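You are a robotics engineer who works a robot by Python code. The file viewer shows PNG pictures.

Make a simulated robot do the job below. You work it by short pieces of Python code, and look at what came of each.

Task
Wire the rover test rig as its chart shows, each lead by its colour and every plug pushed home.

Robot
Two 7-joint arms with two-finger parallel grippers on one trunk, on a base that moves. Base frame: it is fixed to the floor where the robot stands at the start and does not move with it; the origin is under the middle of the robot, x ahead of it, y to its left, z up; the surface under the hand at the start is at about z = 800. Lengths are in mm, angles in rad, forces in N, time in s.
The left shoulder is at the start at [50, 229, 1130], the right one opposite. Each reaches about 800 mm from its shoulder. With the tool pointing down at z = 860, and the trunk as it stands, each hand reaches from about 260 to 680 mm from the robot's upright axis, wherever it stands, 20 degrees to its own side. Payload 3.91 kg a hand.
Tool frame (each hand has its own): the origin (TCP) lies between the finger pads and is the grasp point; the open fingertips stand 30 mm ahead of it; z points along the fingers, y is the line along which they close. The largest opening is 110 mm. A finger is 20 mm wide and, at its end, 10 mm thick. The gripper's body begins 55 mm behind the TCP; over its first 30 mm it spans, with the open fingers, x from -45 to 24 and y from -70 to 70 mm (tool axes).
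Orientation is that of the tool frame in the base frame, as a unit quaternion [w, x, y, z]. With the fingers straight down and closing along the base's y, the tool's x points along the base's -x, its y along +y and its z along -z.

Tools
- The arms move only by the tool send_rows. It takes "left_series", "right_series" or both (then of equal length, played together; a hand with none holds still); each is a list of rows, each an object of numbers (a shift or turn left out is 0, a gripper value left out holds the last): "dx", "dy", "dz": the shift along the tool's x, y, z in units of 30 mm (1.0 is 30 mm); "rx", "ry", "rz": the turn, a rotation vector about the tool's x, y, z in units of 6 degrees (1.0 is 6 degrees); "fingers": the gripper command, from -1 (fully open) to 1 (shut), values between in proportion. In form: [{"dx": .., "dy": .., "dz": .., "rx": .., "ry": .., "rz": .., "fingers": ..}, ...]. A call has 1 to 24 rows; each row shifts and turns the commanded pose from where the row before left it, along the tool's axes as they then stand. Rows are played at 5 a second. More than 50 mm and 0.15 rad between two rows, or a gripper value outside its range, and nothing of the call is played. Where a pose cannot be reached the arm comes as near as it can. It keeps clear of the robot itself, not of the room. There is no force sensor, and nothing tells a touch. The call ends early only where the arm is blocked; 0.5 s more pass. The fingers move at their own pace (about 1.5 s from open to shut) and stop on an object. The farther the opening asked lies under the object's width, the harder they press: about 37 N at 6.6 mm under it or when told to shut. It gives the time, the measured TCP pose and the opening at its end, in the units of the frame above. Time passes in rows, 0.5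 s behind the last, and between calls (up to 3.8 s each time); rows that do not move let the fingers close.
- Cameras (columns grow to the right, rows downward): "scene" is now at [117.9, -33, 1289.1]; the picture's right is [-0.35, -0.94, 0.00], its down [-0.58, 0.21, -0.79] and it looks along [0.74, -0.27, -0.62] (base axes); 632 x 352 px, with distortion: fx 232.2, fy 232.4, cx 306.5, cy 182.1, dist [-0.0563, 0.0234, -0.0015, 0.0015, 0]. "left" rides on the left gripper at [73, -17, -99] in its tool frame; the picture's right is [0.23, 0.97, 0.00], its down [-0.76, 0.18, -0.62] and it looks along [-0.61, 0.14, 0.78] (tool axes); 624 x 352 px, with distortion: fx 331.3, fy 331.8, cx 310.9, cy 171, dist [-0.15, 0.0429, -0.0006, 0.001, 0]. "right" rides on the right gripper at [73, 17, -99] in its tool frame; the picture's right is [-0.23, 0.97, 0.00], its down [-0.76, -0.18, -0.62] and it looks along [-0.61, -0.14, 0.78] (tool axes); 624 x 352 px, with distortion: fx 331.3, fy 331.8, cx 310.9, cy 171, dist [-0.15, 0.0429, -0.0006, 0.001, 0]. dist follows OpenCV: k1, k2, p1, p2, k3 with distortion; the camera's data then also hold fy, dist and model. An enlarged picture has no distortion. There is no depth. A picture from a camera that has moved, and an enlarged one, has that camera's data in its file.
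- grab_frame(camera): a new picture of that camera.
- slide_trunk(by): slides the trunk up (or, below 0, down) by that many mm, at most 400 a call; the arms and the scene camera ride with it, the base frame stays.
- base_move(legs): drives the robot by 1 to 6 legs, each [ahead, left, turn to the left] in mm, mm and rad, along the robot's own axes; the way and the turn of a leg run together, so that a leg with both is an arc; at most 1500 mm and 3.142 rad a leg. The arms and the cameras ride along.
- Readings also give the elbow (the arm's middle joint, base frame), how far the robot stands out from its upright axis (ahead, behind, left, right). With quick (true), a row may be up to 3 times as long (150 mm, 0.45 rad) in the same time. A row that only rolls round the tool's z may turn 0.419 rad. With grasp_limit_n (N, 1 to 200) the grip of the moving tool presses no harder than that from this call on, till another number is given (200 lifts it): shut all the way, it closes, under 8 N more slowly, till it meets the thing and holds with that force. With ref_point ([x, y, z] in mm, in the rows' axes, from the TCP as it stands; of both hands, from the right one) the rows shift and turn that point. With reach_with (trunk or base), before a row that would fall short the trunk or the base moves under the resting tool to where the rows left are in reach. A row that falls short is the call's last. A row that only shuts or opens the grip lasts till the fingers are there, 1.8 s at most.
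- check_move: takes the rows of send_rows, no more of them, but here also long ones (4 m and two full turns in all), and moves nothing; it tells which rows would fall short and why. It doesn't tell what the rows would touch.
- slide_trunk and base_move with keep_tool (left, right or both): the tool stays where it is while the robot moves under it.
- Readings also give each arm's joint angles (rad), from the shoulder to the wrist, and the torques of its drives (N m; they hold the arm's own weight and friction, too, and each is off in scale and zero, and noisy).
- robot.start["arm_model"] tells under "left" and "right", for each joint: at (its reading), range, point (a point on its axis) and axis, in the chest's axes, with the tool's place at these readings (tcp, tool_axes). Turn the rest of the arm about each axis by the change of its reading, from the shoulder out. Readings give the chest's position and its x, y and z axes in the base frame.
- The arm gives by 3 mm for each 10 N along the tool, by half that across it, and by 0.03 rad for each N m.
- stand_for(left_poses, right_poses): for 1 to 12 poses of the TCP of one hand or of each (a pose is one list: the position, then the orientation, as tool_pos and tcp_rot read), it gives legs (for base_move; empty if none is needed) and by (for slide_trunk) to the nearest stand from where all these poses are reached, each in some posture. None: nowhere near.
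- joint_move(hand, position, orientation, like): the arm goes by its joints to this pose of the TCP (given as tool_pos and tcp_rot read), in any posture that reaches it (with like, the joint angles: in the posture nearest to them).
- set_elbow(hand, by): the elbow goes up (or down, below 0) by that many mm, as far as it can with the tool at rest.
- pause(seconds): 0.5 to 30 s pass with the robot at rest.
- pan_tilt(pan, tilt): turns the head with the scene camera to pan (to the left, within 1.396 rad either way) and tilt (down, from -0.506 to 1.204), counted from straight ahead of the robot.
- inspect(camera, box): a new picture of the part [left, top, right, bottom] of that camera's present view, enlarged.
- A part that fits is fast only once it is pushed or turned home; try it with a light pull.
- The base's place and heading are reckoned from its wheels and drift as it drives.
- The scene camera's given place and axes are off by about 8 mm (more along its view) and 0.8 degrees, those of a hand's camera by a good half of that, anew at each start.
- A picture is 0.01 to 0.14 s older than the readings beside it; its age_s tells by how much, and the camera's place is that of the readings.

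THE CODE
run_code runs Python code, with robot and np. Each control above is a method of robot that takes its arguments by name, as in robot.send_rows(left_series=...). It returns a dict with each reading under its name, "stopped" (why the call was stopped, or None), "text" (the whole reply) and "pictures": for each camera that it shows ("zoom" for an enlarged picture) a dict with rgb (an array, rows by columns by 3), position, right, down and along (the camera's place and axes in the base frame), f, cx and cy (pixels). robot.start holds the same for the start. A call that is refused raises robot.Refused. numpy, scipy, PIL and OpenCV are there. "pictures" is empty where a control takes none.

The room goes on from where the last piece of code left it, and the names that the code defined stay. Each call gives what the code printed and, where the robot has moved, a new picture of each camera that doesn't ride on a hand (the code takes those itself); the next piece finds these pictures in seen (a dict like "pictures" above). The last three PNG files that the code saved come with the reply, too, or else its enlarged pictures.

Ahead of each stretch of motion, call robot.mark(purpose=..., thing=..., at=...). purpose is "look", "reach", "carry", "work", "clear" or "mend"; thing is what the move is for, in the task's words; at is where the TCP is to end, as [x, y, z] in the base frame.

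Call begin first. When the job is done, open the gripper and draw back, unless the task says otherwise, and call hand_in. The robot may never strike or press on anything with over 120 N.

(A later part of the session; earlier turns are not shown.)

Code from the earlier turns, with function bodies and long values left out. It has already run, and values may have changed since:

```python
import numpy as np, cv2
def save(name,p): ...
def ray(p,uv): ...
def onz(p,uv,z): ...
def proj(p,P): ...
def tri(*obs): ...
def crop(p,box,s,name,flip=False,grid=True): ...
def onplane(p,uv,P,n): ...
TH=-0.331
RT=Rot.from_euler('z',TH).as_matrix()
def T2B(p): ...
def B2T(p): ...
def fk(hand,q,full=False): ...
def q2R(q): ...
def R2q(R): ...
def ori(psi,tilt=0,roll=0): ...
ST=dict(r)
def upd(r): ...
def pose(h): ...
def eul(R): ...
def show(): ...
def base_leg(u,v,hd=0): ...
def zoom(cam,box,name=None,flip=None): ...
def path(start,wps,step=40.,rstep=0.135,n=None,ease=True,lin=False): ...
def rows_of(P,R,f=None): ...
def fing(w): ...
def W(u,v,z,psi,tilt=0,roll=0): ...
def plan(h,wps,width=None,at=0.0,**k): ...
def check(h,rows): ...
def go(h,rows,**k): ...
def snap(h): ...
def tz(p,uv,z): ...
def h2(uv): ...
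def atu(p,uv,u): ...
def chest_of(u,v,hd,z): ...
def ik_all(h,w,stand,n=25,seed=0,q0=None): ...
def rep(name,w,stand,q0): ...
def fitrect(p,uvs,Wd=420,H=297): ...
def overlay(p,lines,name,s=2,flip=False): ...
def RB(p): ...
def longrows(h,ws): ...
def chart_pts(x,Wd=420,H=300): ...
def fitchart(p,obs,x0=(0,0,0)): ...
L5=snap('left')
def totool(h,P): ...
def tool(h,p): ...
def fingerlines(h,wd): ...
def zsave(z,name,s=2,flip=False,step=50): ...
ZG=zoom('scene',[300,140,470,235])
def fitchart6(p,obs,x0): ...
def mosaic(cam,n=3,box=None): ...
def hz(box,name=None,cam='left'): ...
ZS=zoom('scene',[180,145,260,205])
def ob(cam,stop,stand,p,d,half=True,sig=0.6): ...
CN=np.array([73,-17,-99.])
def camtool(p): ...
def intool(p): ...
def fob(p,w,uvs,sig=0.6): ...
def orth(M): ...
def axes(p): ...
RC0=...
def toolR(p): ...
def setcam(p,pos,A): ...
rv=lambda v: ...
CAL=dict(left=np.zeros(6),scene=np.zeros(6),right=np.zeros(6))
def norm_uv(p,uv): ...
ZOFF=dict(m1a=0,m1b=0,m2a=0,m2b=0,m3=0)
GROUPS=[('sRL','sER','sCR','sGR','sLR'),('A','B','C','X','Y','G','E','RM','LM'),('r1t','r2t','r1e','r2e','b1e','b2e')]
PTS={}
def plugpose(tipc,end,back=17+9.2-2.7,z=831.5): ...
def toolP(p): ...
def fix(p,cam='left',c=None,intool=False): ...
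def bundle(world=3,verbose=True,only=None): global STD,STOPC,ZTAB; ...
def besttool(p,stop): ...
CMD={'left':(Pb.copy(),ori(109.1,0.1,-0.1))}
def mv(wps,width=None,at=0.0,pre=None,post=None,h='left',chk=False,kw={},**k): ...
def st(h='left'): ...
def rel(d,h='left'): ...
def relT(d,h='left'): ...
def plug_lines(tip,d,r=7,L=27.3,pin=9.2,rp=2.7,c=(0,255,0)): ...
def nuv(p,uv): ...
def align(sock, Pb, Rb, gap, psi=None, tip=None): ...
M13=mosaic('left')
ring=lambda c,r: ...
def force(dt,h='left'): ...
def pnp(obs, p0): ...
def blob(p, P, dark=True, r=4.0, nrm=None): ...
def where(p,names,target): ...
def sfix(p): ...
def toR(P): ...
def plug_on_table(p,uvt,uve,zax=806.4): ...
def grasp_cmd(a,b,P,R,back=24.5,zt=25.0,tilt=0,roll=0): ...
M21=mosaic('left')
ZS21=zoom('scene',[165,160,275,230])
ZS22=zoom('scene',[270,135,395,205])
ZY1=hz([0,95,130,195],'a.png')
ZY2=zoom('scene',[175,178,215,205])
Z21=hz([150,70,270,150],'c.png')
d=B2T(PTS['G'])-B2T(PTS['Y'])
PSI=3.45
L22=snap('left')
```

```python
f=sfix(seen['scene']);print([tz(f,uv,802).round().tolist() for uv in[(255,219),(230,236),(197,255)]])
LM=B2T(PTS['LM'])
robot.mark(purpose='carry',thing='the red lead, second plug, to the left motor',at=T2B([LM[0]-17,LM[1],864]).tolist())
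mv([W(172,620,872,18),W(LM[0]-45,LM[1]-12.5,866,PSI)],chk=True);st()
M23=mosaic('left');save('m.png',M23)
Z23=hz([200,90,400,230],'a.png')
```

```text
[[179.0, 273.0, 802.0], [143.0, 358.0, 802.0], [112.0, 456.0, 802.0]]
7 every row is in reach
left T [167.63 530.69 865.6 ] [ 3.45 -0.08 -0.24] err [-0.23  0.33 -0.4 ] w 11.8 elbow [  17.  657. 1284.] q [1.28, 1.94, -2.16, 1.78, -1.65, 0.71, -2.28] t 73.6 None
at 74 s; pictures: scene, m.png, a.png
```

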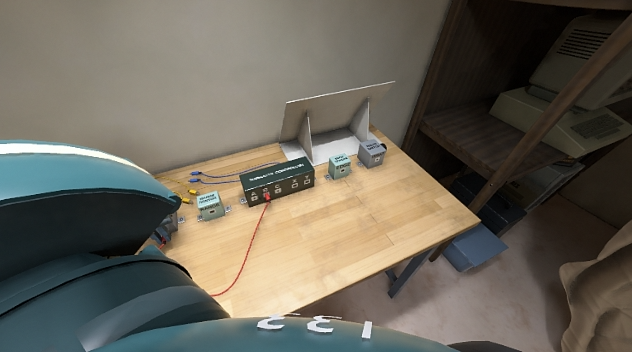

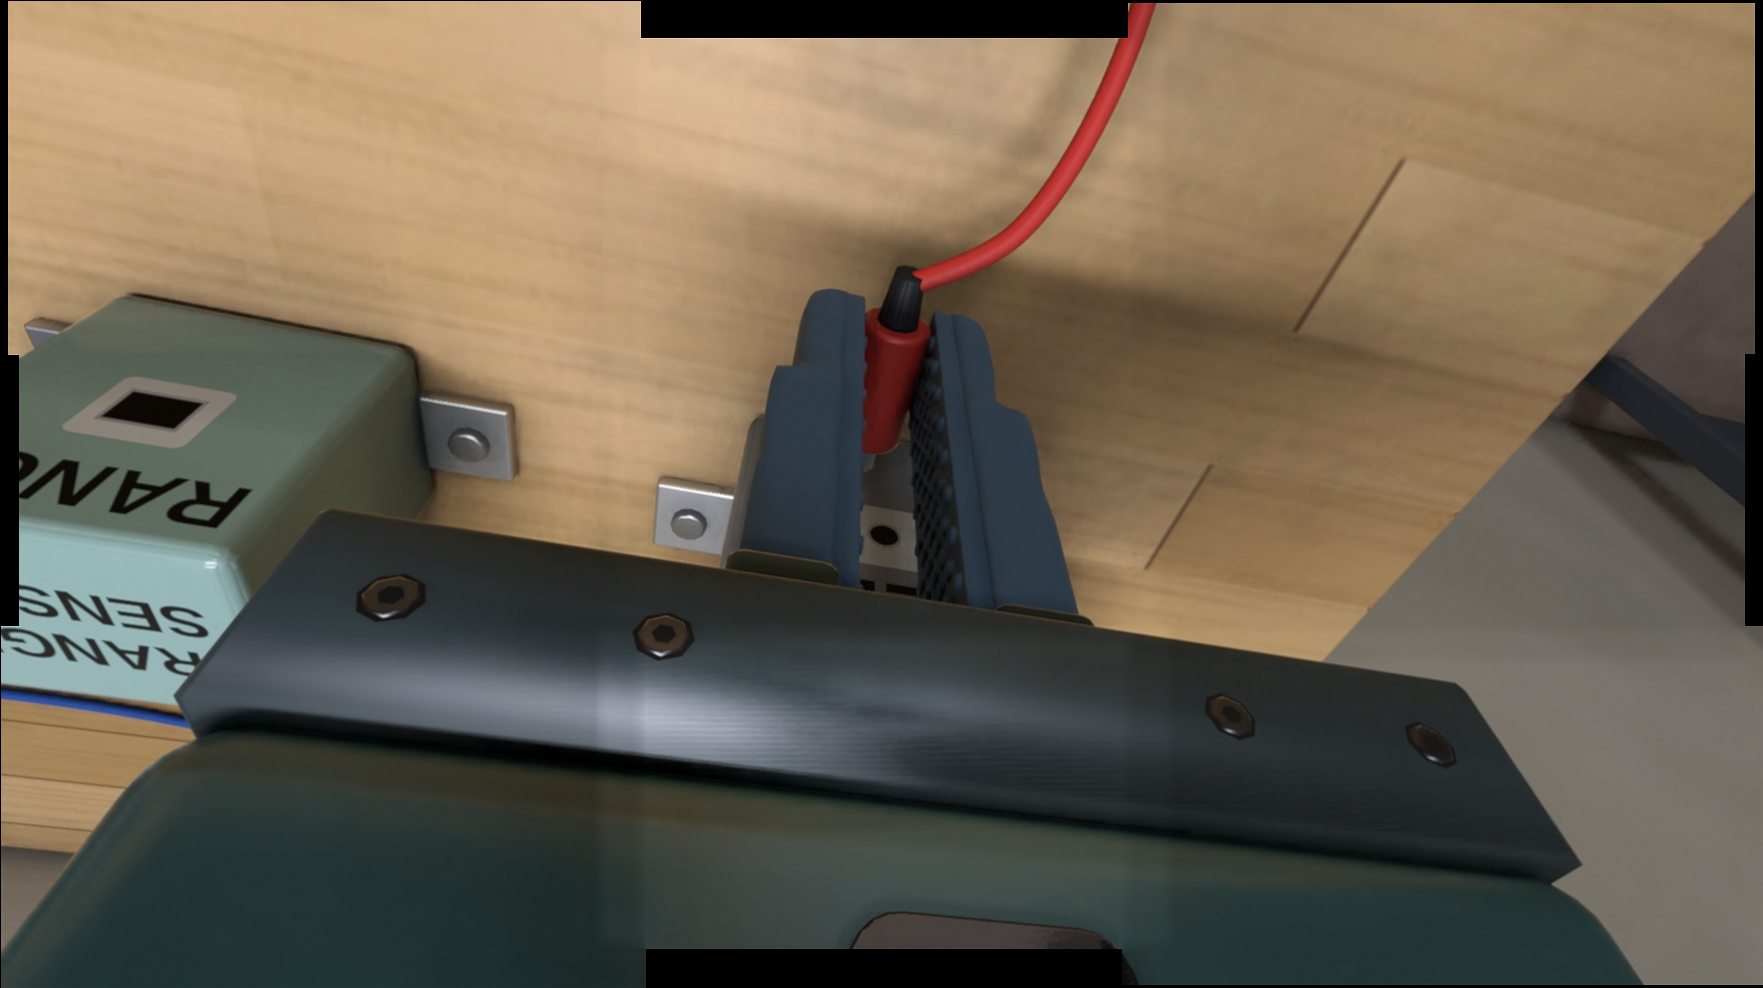

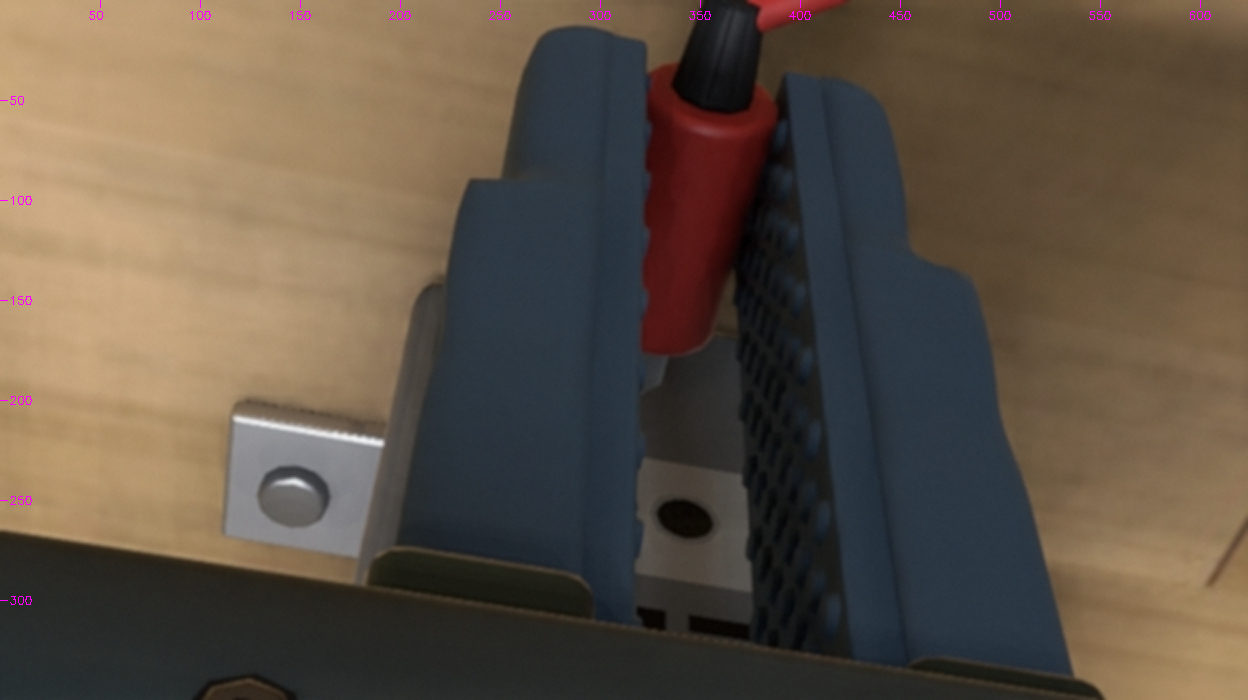

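```python
ob('left','23',4,Z23,dict(LM=(684,518),sLR=(294,499)),sig=0.8)
ob('left','23',4,M23,dict(G=(152,410),sGL=(467,445),m4a=(1403,160),m4b=(1296,331)),False,1.1)
bundle(world=4,only=['LM','G'])
Pb,Rb_=besttool(Z23,'23');print(B2T(Pb),eul(Rb_),'LM in tool',Rb_.T@(PTS['LM']-Pb))
TIP=np.array([-26.6,0,25.0])
w=align(PTS['LM'],Pb,Rb_,3.5);print(B2T(w[0]),eul(w[1]))
robot.mark(purpose='carry',thing='the red lead, second plug, to the left motor',at=w[0].tolist())
mv([w],step=12);st();tq0=np.array(ST['left_joint torques'])
M24=mosaic('left');save('m.png',M24['rgb'][100:650])
Z24=hz([205,100,405,210],'a.png')
```

```text
cost 67.8 table z 799.35 +- 0.81 finger [-0.16  1.01 -0.05] stands {3: array([ -8.34, -11.71, -18.4 ])}
left [ -2.06   0.64  -9.02 -16.69   5.21   2.96] +- [0.23 0.38 0.67 1.88 1.32 1.39]
scene [ 0.91  0.4   4.86 -6.   -9.21 -1.74] +- [1.8  1.83 1.33 2.29 2.25 1.58]
G [221.67 393.05 839.17] +- [0.65 0.74 0.75]
LM [213.03 542.83 839.04] +- [0.69 0.47 0.81]
   big ('finger', [-10.0, 55.25, 30.0], [-0.3, 4.8])
   big ('finger', [-10.0, 14.0, 30.0], [0.8, -3.2])
[168.14 530.3  866.34] [ 3.46 -0.04 -0.23] LM in tool [-45.58   9.91  27.23]
[182.7  541.08 863.7 ] [3.44 0.04 0.23]
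left T [183.99 543.08 864.  ] [3.56 0.08 0.24] err [1.29 2.   0.3 ] w 11.8 elbow [  25.  654. 1281.] q [1.29, 1.92, -2.17, 1.71, -1.59, 0.71, -2.35] t 74.7 None
at 75 s; pictures: scene, m.png, a.png
```

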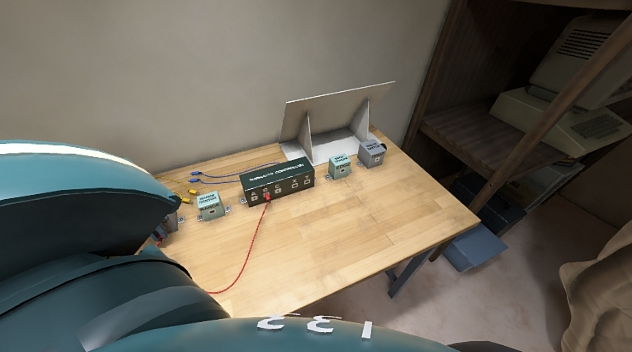

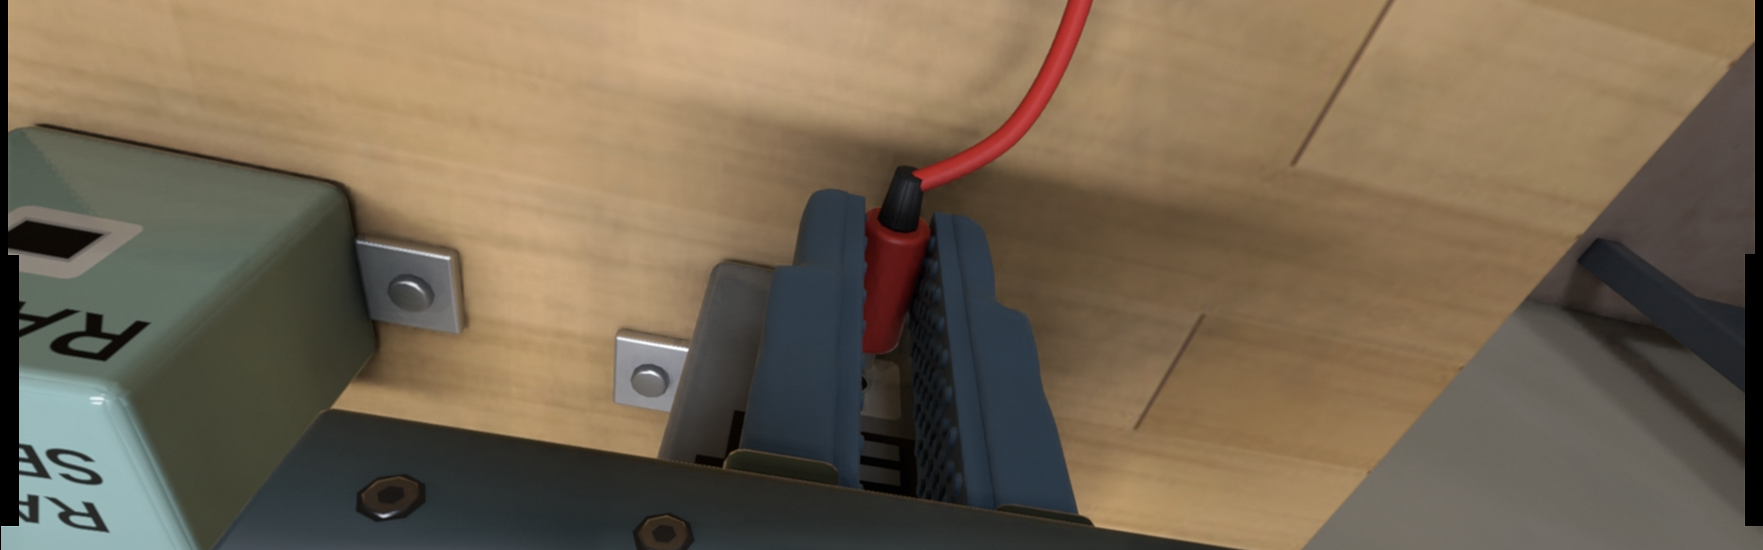

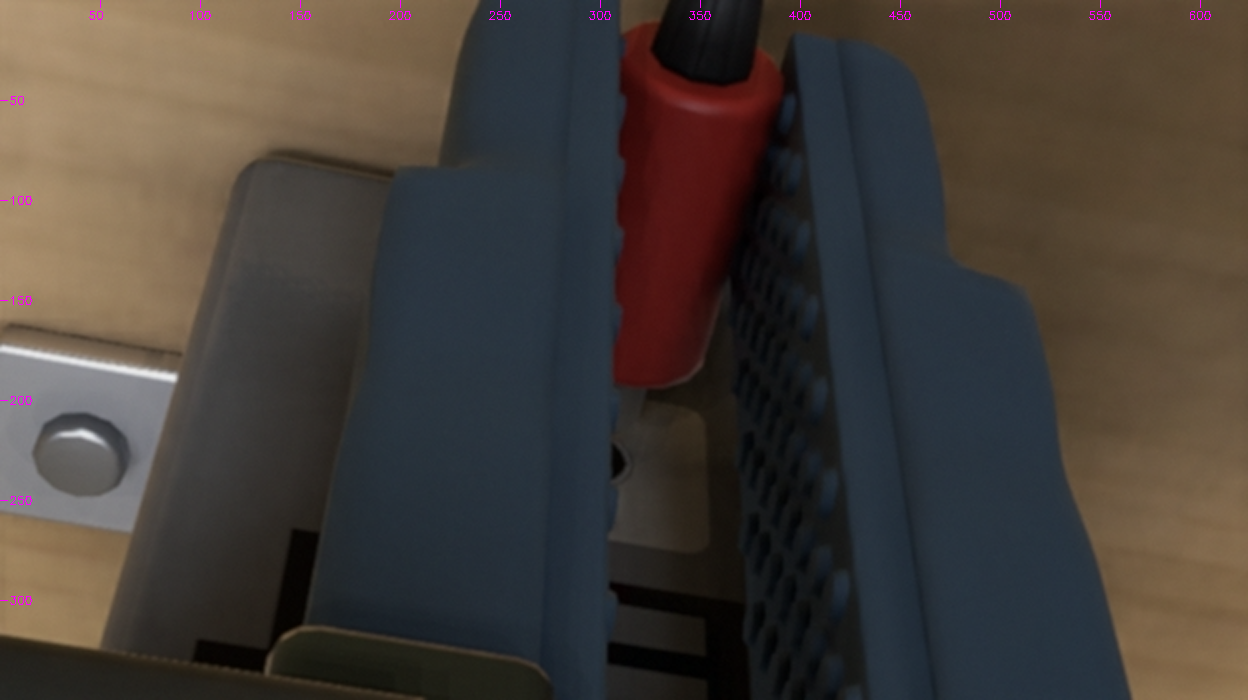

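```python
Pb,Rb_=pnp([(Z24,'sLR',h2((82,458))),(M24,'sGL',(411,393)),(M24,'G',(53,339)),(M24,'m4b',(1294,264))],Z24)
sb=Rb_.T@(PTS['LM']-Pb);print(B2T(Pb),eul(Rb_),'LM in tool',sb)
def push(sb,front=-17.2,zax=25.0,over=10.5,name=''):
    w0=rel([-2.0,sb[1],sb[2]-zax]);w=rel([sb[0]-front-over,sb[1],sb[2]-zax])
    robot.mark(purpose='work',thing=name,at=w[0].tolist())
    mv([w0,w],n=7,lin=True,ease=False);st();print('force',force(np.array(ST['left_joint torques'])-tq0))
if abs(sb[1])<1.6 and abs(sb[2]-25)<1.6:
    push(sb,name='the red plug, home into the left motor')
    M25=mosaic('left');save('m.png',M25['rgb'][50:600]);Z25=hz([205,100,405,210],'a.png')
```

```text
pnp [-0.72 -0.86  0.28  0.87  0.37  1.23] [ 2.1 -0.9  0.9 -0.8 -1.7  0.4 -1.2  1. ]
[182.77 541.52 864.65] [3.52 0.12 0.13] LM in tool [-30.22  -0.61  25.67]
left T [195.95 542.43 864.7 ] [ 3.45 -1.33  0.4 ] err [-10.27   0.54   1.65] w 11.8 elbow [  36.  649. 1279.] q [1.3, 1.88, -2.16, 1.63, -1.5, 0.74, -2.44] t 76.4 None
force [20.83  2.01 -6.62]
at 76 s; pictures: scene, m.png, a.png
```

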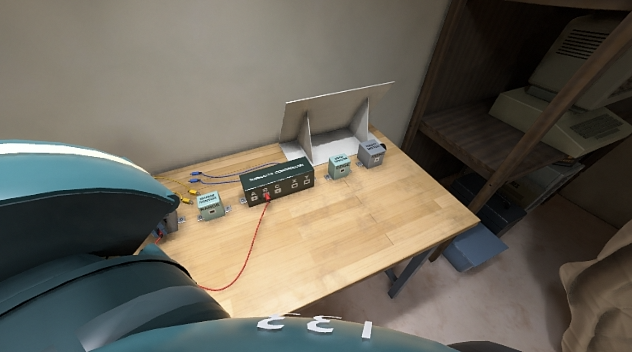

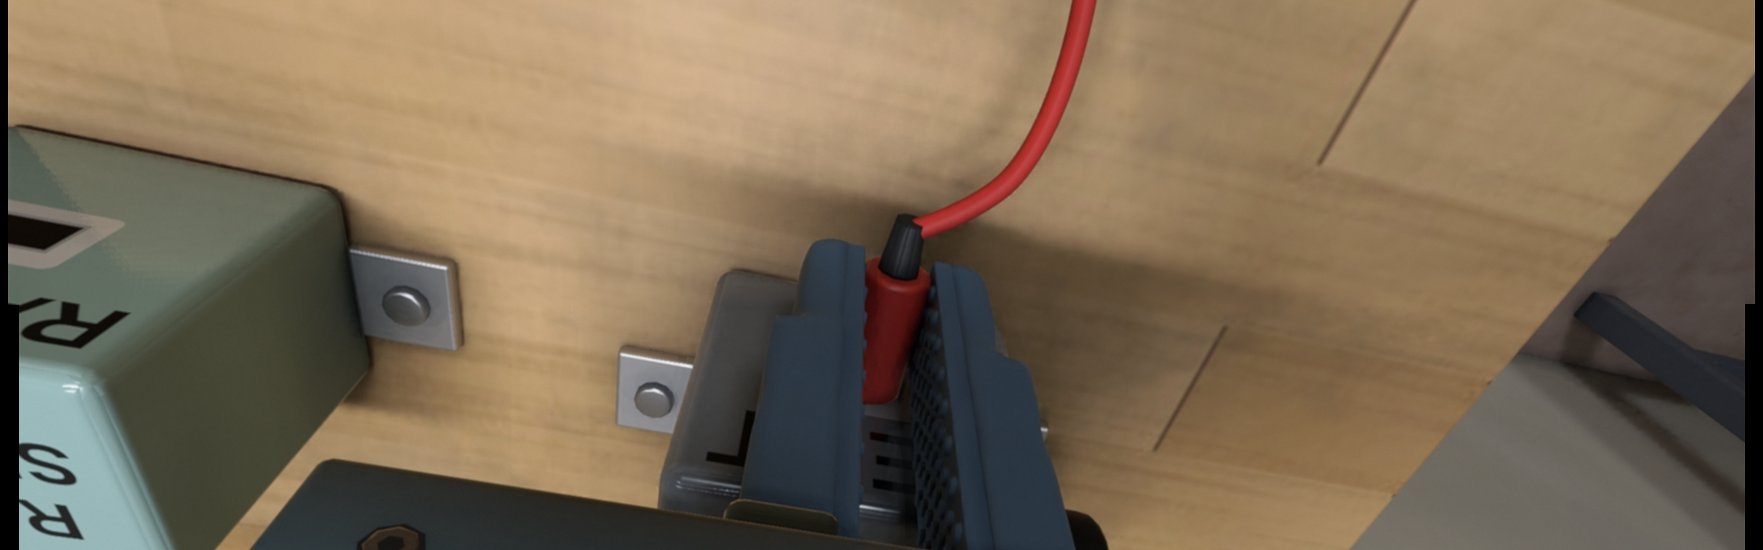

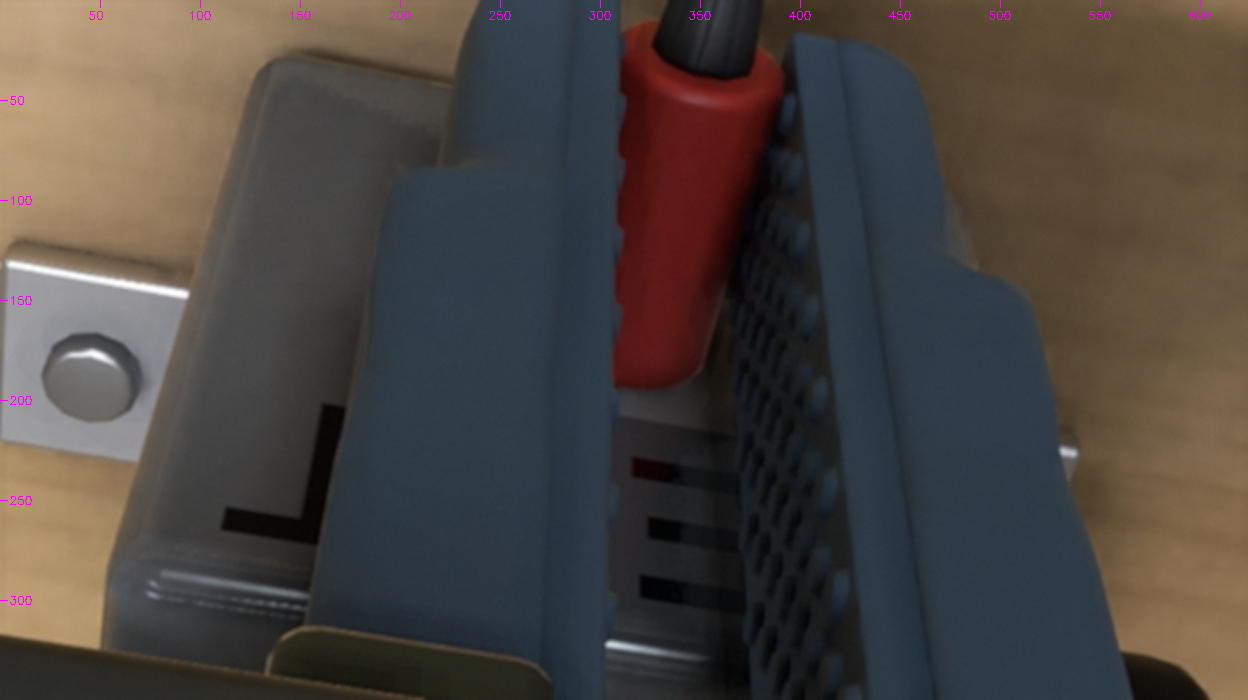

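```python
w=rel([13.8,0,0.6])
robot.mark(purpose='work',thing='the red plug in the left motor, light pull',at=w[0].tolist())
mv([w],n=3);st();print('force',force(np.array(ST['left_joint torques'])-tq0))
Z26=hz([205,100,405,210],'a.png')
fl,fs=fix(ZY1),sfix(ZY2)
Y={}
for nm,a,b in [('top front near',(302,367),(628,393)),('top front far',(220,383),(684,333)),('top rear near',(474,529),(473,359)),('top rear far',(393,546),(523,295)),('bot front near',(382,300),(668,460)),('bot rear near',(549,463),(511,422)),('tip top near base',(288,359),(645,386)),('tip top far base',(232,371),(686,349)),('tip top near end',(201,279),(717,404))]:
    X,e=tri((fl,h2(a)),(fs,h2(b)));Y[nm]=X;print(nm,B2T(X),e)
D=lambda a,b:round(np.linalg.norm(Y[a]-Y[b]),1)
print('body width',D('top front near','top front far'),D('top rear near','top rear far'),'height',D('top front near','bot front near'),D('top rear near','bot rear near'),'length',D('top front near','top rear near'),'tip width',D('tip top near base','tip top far base'))
f=fix(M13);n_=np.array([np.cos(TH+np.radians(2.45)),np.sin(TH+np.radians(2.45)),0]);P0=T2B([235.5,98.9,839.7])
c=[onplane(f,uv,P0,n_) for uv in[(323,377),(393,386),(370,415),(297,405)]];print('socket',[round(np.linalg.norm(c[i]-c[i-1]),1) for i in range(4)])
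```

```text
left T [196.56 542.21 864.5 ] [3.57 0.54 0.3 ] err [4.11 1.15 2.06] w 11.7 elbow [  25.  652. 1280.] q [1.31, 1.91, -2.17, 1.67, -1.57, 0.72, -2.38] t 77.1 None
force [-3.21 -1.12 -2.52]
top front near [347.07 450.6  813.1 ] [0.0, 0.0]
top front far [356.55 443.36 812.38] [0.0, 0.0]
top rear near [361.13 470.33 813.15] [0.3, 0.3]
top rear far [370.12 463.47 813.67] [0.1, 0.1]
bot front near [346.82 450.08 799.61] [0.3, 0.3]
bot rear near [362.04 470.35 799.13] [0.3, 0.3]
tip top near base [348.45 448.66 812.03] [0.2, 0.2]
tip top far base [354.93 443.64 811.2 ] [0.2, 0.2]
tip top near end [341.84 439.66 812.05] [0.0, 0.0]
body width 11.9 11.3 height 13.5 14.1 length 24.2 tip width 8.2
socket [np.float64(9.7), np.float64(12.5), np.float64(10.0), np.float64(12.4)]
at 77 s; pictures: scene, a.png
```

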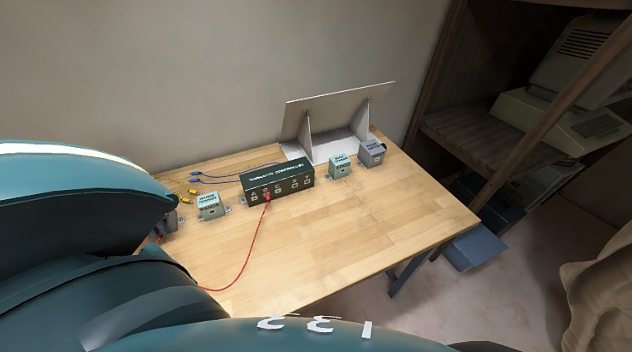

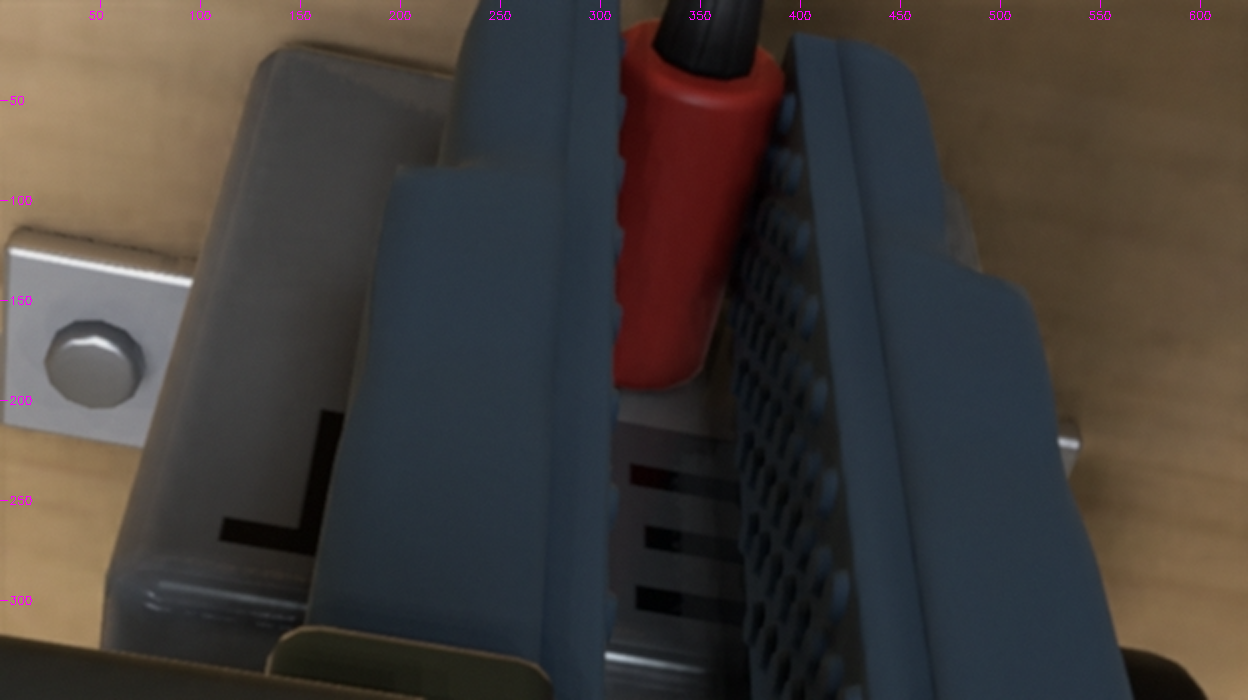

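```python
x,y,a=ST['robot x, y, heading'];bs=B2T([x,y,0]);hd=np.degrees(a-TH)
for zc in(1268,1130):
    st2=(bs[0],bs[1],hd,zc);print(zc)
    q=np.array(ST['left_joint angles'])
    q=rep('y1',W(358,458,838,54),st2,q)
    for psi,(u,v) in((180,(120,130)),(150,(100,130))):
        w=W(u,v,830,psi,0,-43);print(np.round(RT.T@w[1][:,2],2),np.round(RT.T@w[1][:,1],2));rep('lay',w,st2,[1.5,1,-1.8,1.7,-1.6,1.4,1.5])
        w=W(u,v,830,psi,0,43);print(np.round(RT.T@w[1][:,2],2),np.round(RT.T@w[1][:,1],2));rep('lay',w,st2,[1.5,1,-1.8,1.7,-1.6,1.4,1.5])
        rep('regrip',W(u,v,830,psi-180),st2,[1.5,1,-1.8,1.7,-1.6,1.4,-1.8])
    rep('E',W(232,-66,864,3.5,10),st2,[1.5,.6,-1.7,.6,-1.6,1.4,-1.8])
a_,b_=(Y['top front near']+Y['top front far'])/2,(Y['top rear near']+Y['top rear far'])/2
d=RT.T@(b_-a_);print(B2T((a_+b_)/2),np.degrees(np.arctan2(d[1],d[0])))
```

```text
1268
y1 [([0.74, 1.3, -1.44, 0.78, -1.2, 0.96, -1.89], [115.0, 517.0, 1194.0], np.float64(0.75))]
[ 0.    0.68 -0.73] [-0.   -0.73 -0.68]
lay [([1.17, 0.35, -1.97, 0.77, -1.56, 1.68, 1.44], [62.0, 237.0, 1146.0], np.float64(0.33))]
[-0.   -0.68 -0.73] [-0.   -0.73  0.68]
lay [([0.34, 1.11, -1.01, 1.67, -2.02, 0.3, 1.42], [90.0, 513.0, 1128.0], np.float64(0.84))]
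regrip [([1.01, 0.91, -1.57, 1.52, -1.92, 1.12, -1.49], [124.0, 397.0, 1158.0], np.float64(0.89))]
[ 0.34  0.59 -0.73] [-0.37 -0.63 -0.68]
lay [([1.21, 0.41, -2.02, 1.17, -1.86, 1.63, 1.36], [76.0, 249.0, 1157.0], np.float64(0.37))]
[-0.34 -0.59 -0.73] [-0.37 -0.63  0.68]
lay [([0.63, 1.1, -1.29, 1.49, -1.03, 0.56, 0.17], [108.0, 481.0, 1143.0], np.float64(1.03))]
regrip [([1.02, 0.9, -1.61, 1.58, -1.94, 1.11, -1.93], [124.0, 395.0, 1159.0], np.float64(0.89))]
E []
1130
y1 [([0.29, 1.59, -0.68, 1.13, -1.38, 1.22, -1.72], [97.0, 571.0, 1127.0], np.float64(0.78))]
[ 0.    0.68 -0.73] [-0.   -0.73 -0.68]
lay [([1.58, 0.52, -2.17, 1.22, -1.32, 1.77, 1.59], [106.0, 259.0, 1121.0], np.float64(0.23))]
[-0.   -0.68 -0.73] [-0.   -0.73  0.68]
lay [([0.7, 1.4, -1.18, 2.01, -1.96, 0.46, 1.64], [111.0, 539.0, 1081.0], np.float64(0.5))]
regrip [([1.34, 1.06, -1.63, 1.79, -1.74, 1.35, -1.43], [141.0, 422.0, 1090.0], np.float64(0.66))]
[ 0.34  0.59 -0.73] [-0.37 -0.63 -0.68]
lay [([1.62, 0.52, -2.18, 1.53, -1.6, 1.73, 1.44], [107.0, 260.0, 1132.0], np.float64(0.27))]
[-0.34 -0.59 -0.73] [-0.37 -0.63  0.68]
lay [([0.79, 1.34, -1.2, 1.83, -1.18, 0.71, 0.55], [117.0, 521.0, 1071.0], np.float64(0.68))]
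regrip [([1.35, 1.05, -1.64, 1.85, -1.75, 1.35, -1.89], [141.0, 419.0, 1090.0], np.float64(0.66))]
E [([1.45, 0.25, -1.63, 0.42, -1.71, 1.37, -1.92], [54.0, 192.0, 1093.0], np.float64(0.38))]
[358.72 456.94 813.08] 55.26761104145093
at 77 s; pictures: none, as the robot has not moved
```

```python
robot.mark(purpose='clear',thing='the red plug in the left motor',at=relT([-4,0,60])[0].tolist())
go('left',[dict(fingers=fing(28))])
Z27=hz([205,100,405,210],'b.png')
robot.mark(purpose='reach',thing='the yellow lead, first plug',at=T2B([358.7,457,838]).tolist())
mv([W(192,540,915,5),W(260,505,985,28),W(358.7,457,1006,55.3)],chk=True);st()
z0=ST['chest position'][2]
r=upd(robot.slide_trunk(by=-138));print(r['stopped'],ST['chest position'][2]-z0);show()
Z28=hz([220,20,440,170],'a.png');CMD['left']=(toolP(Z28),CMD['left'][1])
M28=mosaic('left');save('m.png',M28)
```

```text
11 every row is in reach
left T [ 359.17  456.08 1005.7 ] [55.44 -0.04 -0.11] err [ 0.47 -0.92 -0.3 ] w 28.7 elbow [  95.  579. 1263.] q [1.29, 1.6, -1.55, 1.16, -1.46, 1.34, -1.68] t 80.3 None
None -134.0999999999999
left T [358.65 457.6  869.4 ] psi,tilt,roll [55.33  0.11 -0.04] w 28.7 elbow [  90.55  583.61 1127.3 ] q [1.42, 1.6, -1.68, 1.16, -1.46, 1.33, -1.68]
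right T [-416.51 -161.85 1156.9 ] psi,tilt,roll [-54.94   0.16  -0.02] w 109.9 elbow [-693.82  -49.36 1317.1 ] q [-0.29, 2.23, 0.66, 1.87, -0.89, 1.63, -2.51]
base [-383.31  317.25] -0.961 chest z 1131.7 t 82.5 stopped None out [420.0, 295.0, 734.0, 542.0]
at 83 s; pictures: scene, b.png, a.png, m.png
```

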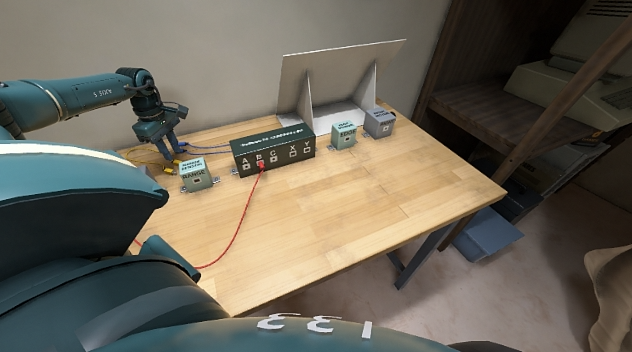

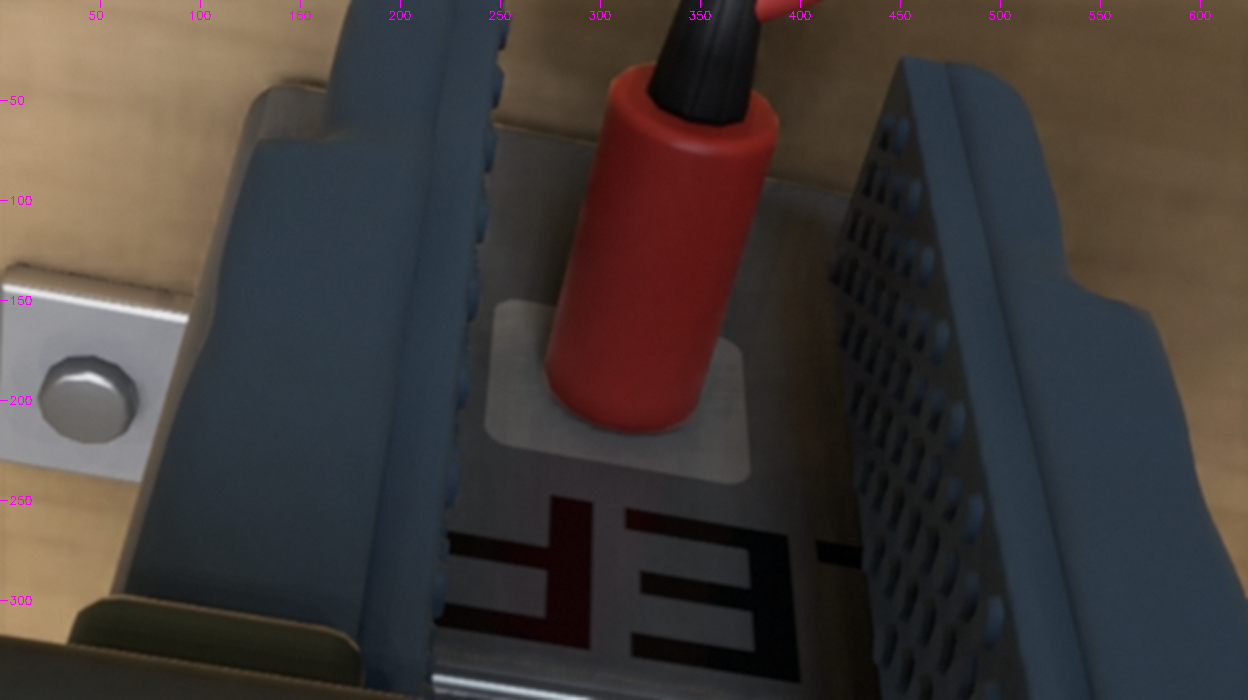

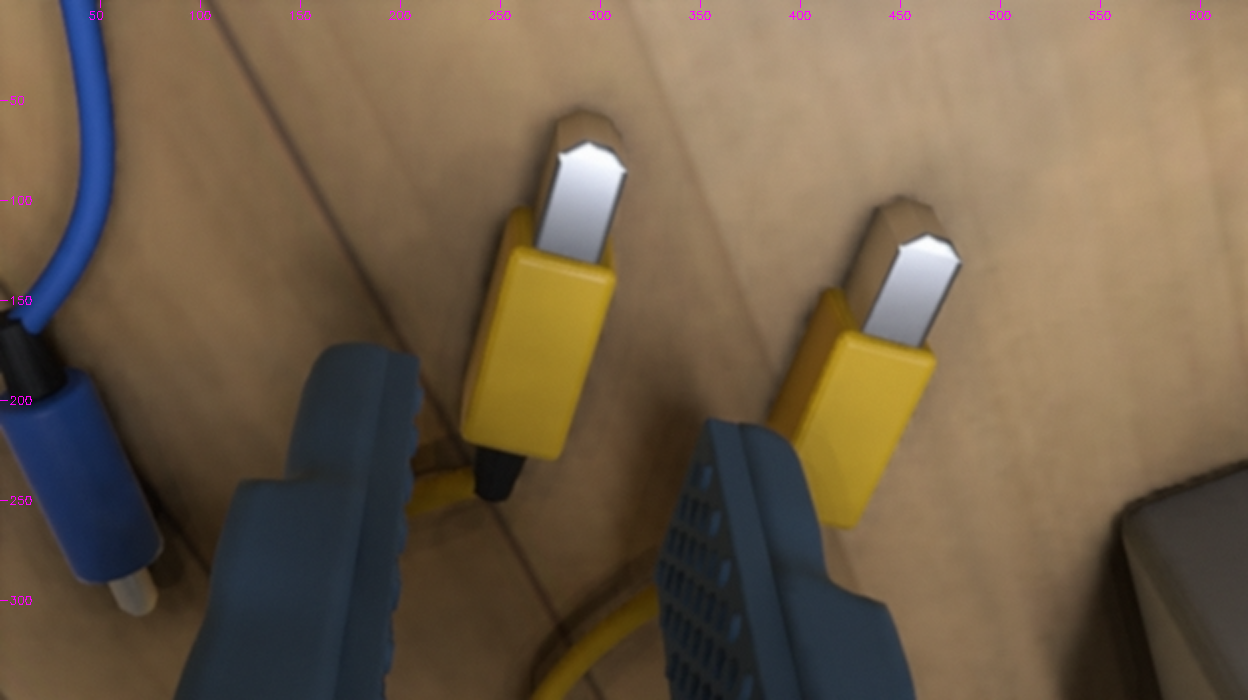

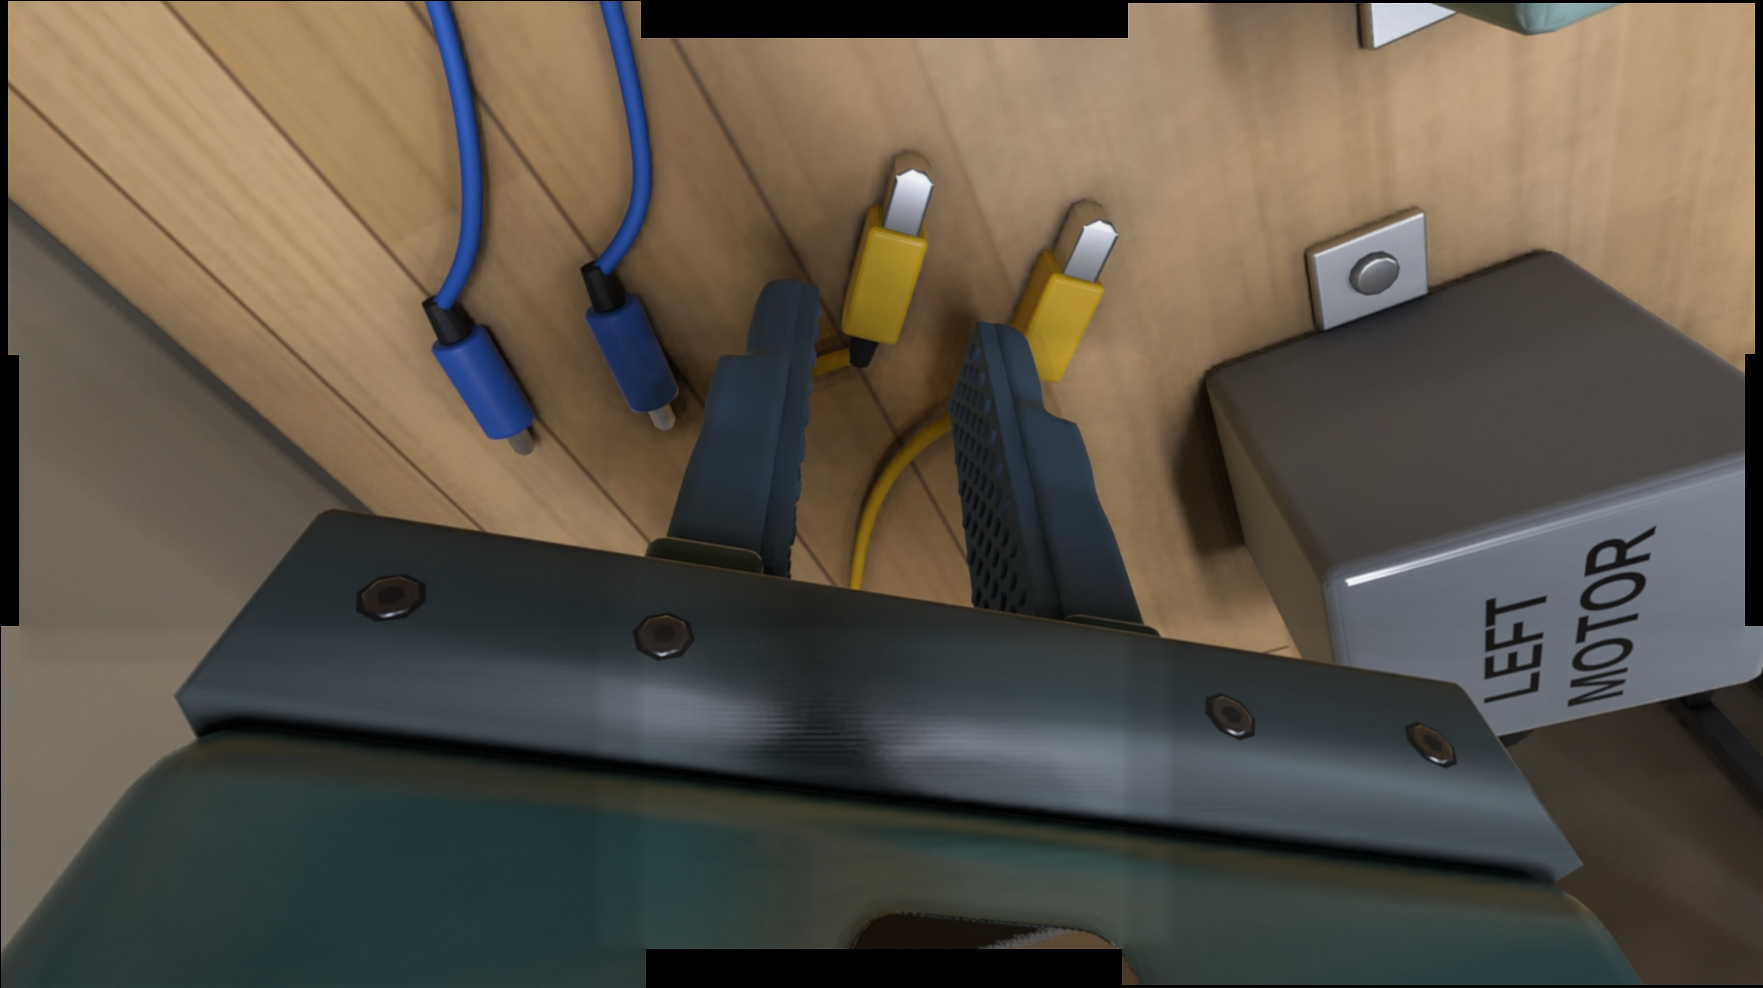

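```python
ob('left','28',4,M28,dict(sLR=(1376,274),b1t=(663,420),b2t=(522,444),b1e=(593,268),b2e=(434,301)),False,1.3)
ob('left','28',4,Z28,dict(yFN=(611,271),yFF=(519,251),yRN=(556,458),yRF=(465,439)),sig=1.5)
ob('left','21',4,ZY1,dict(yFN=(302,367),yFF=(222,383),yRN=(474,529),yRF=(393,545)),sig=1.5)
ob('scene','s21',4,ZY2,dict(yFN=(628,393),yFF=(683,334),yRN=(474,359),yRF=(523,296)),sig=1.5)
GROUPS.append(('yFN','yFF','yRN','yRF'))
bundle(world=4,only=['yFN','yFF','yRN','yRF','b1t','b1e','b2t','b2e','sLR'])
Pb,Rb_=besttool(Z28,'28');print(B2T(Pb),eul(Rb_))
for k in('yFN','yFF','yRN','yRF'): print(k,Rb_.T@(PTS[k]-Pb))
f=setcam(Z28,Pb+Rb_@(CN+RC0@CAL['left'][:3]),Rb_@RC0@rv(CAL['left'][3:]/1000))
zt=PTS['yFN'][2]
print('bottom corner',Rb_.T@(onz(f,h2((514,209)),ZTAB+0.5)-Pb),'tip top',[Rb_.T@(onz(f,h2(uv),zt-0.6)-Pb) for uv in[(536,248),(600,262),(559,158),(626,172),(589,142)]])
print('outline',[Rb_.T@(onz(f,h2(uv),zt)-Pb) for uv in[(615,280),(560,455)]])
```

```text
cost 75.8 table z 799.35 +- 0.76 finger [-0.16  1.   -0.06] stands {3: array([ -7.97, -11.8 , -16.92])}
left [ -2.03   0.56  -8.98 -17.22   5.08   2.63] +- [0.22 0.37 0.66 1.8  1.29 1.3 ]
scene [ 1.03  0.44  4.53 -5.74 -9.21 -1.15] +- [1.73 1.73 1.31 2.14 2.16 1.52]
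b1e [418.85 431.72 806.16] +- [0.75 0.59 0.83]
b1t [426.04 473.03 806.07] +- [0.77 0.59 0.81]
b2e [457.31 425.29 806.16] +- [0.84 0.63 0.83]
b2t [464.4  466.57 805.94] +- [0.88 0.62 0.83]
sLR [256.18 498.38 804.62] +- [0.56 0.47 0.73]
yFF [356.32 443.43 813.25] +- [0.62 0.54 0.78]
yFN [347.56 450.14 813.29] +- [0.62 0.54 0.78]
yRF [371.32 463.18 813.41] +- [0.66 0.55 0.79]
yRN [361.93 470.01 813.33] +- [0.65 0.54 0.78]
   big ('finger', [-10.0, 55.25, 30.0], [-0.3, 4.8])
   big ('finger', [-10.0, 14.0, 30.0], [0.8, -3.3])
[358.88 457.32 868.41] [55.29  0.13 -0.12]
yFN [12.47  5.33 55.09]
yFF [13.   -5.69 55.14]
yRN [-12.05   4.83  55.1 ]
yRF [-11.78  -6.77  55.05]
bottom corner [12.45 -6.18 68.54] tip top [array([13.4 , -3.77, 55.7 ]), array([13.46,  3.75, 55.69]), array([23.87, -3.66, 55.68]), array([24.06,  3.89, 55.66]), array([26.28, -0.89, 55.67])]
outline [array([12.01,  5.89, 55.09]), array([-11.67,   5.22,  55.14])]
at 83 s; pictures: none, as the robot has not moved
```

```python
Pc,Rc=CMD['left'];Rt=ori(eul(Rb_)[0]-1.85)
w=(Pc+Rb_@[0.4,-0.55,55.05-24.7],Rt@Rb_.T@Rc)
robot.mark(purpose='reach',thing='the yellow lead, first plug',at=w[0].tolist())
mv([w],step=15,width=24,post=[dict(fingers=1.0)]);st()
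Z29=hz([240,40,400,180],'a.png')
def at_point(tp,Tpos,psi,tilt=0,roll=0):
    R=ori(psi,tilt,roll);return (T2B(Tpos)-R@np.array(tp,float),R)
PIV=[0,6,38.7]
wl=at_point(PIV,[130,165,ZTAB+14],145,0,-42)
robot.mark(purpose='carry',thing='the yellow plug, to lay it on its flat side before the controller',at=(wl[0]-[0,0,14]).tolist())
if 8<ST['left_gripper_width']<13:
    mv([W(352,448,915,58),W(285,365,975,85,0,-6),W(165,215,935,128,0,-28),wl],chk=True);st()
    M30=mosaic('left');save('m.png',M30)
    ZS30=zoom('scene',[150,130,330,240]);zsave(ZS30,'b.png')
```

```text
left T [359.08 455.74 839.2 ] [53.3 -0.   0. ] err [-0.12 -0.52  0.38] w 12.0 elbow [  99.  572. 1121.] q [1.36, 1.57, -1.72, 1.12, -1.41, 1.24, -1.72] t 84.2 None
18 every row is in reach
left T [117.58 146.46 844.2 ] [144.75   0.25 -41.86] err [-0.12 -0.98 -1.93] w 12.0 elbow [ 125.  306. 1107.] q [1.53, 0.67, -1.96, 1.64, -1.8, 1.87, 1.34] t 88.3 None
at 88 s; pictures: scene, a.png, m.png, b.png
```

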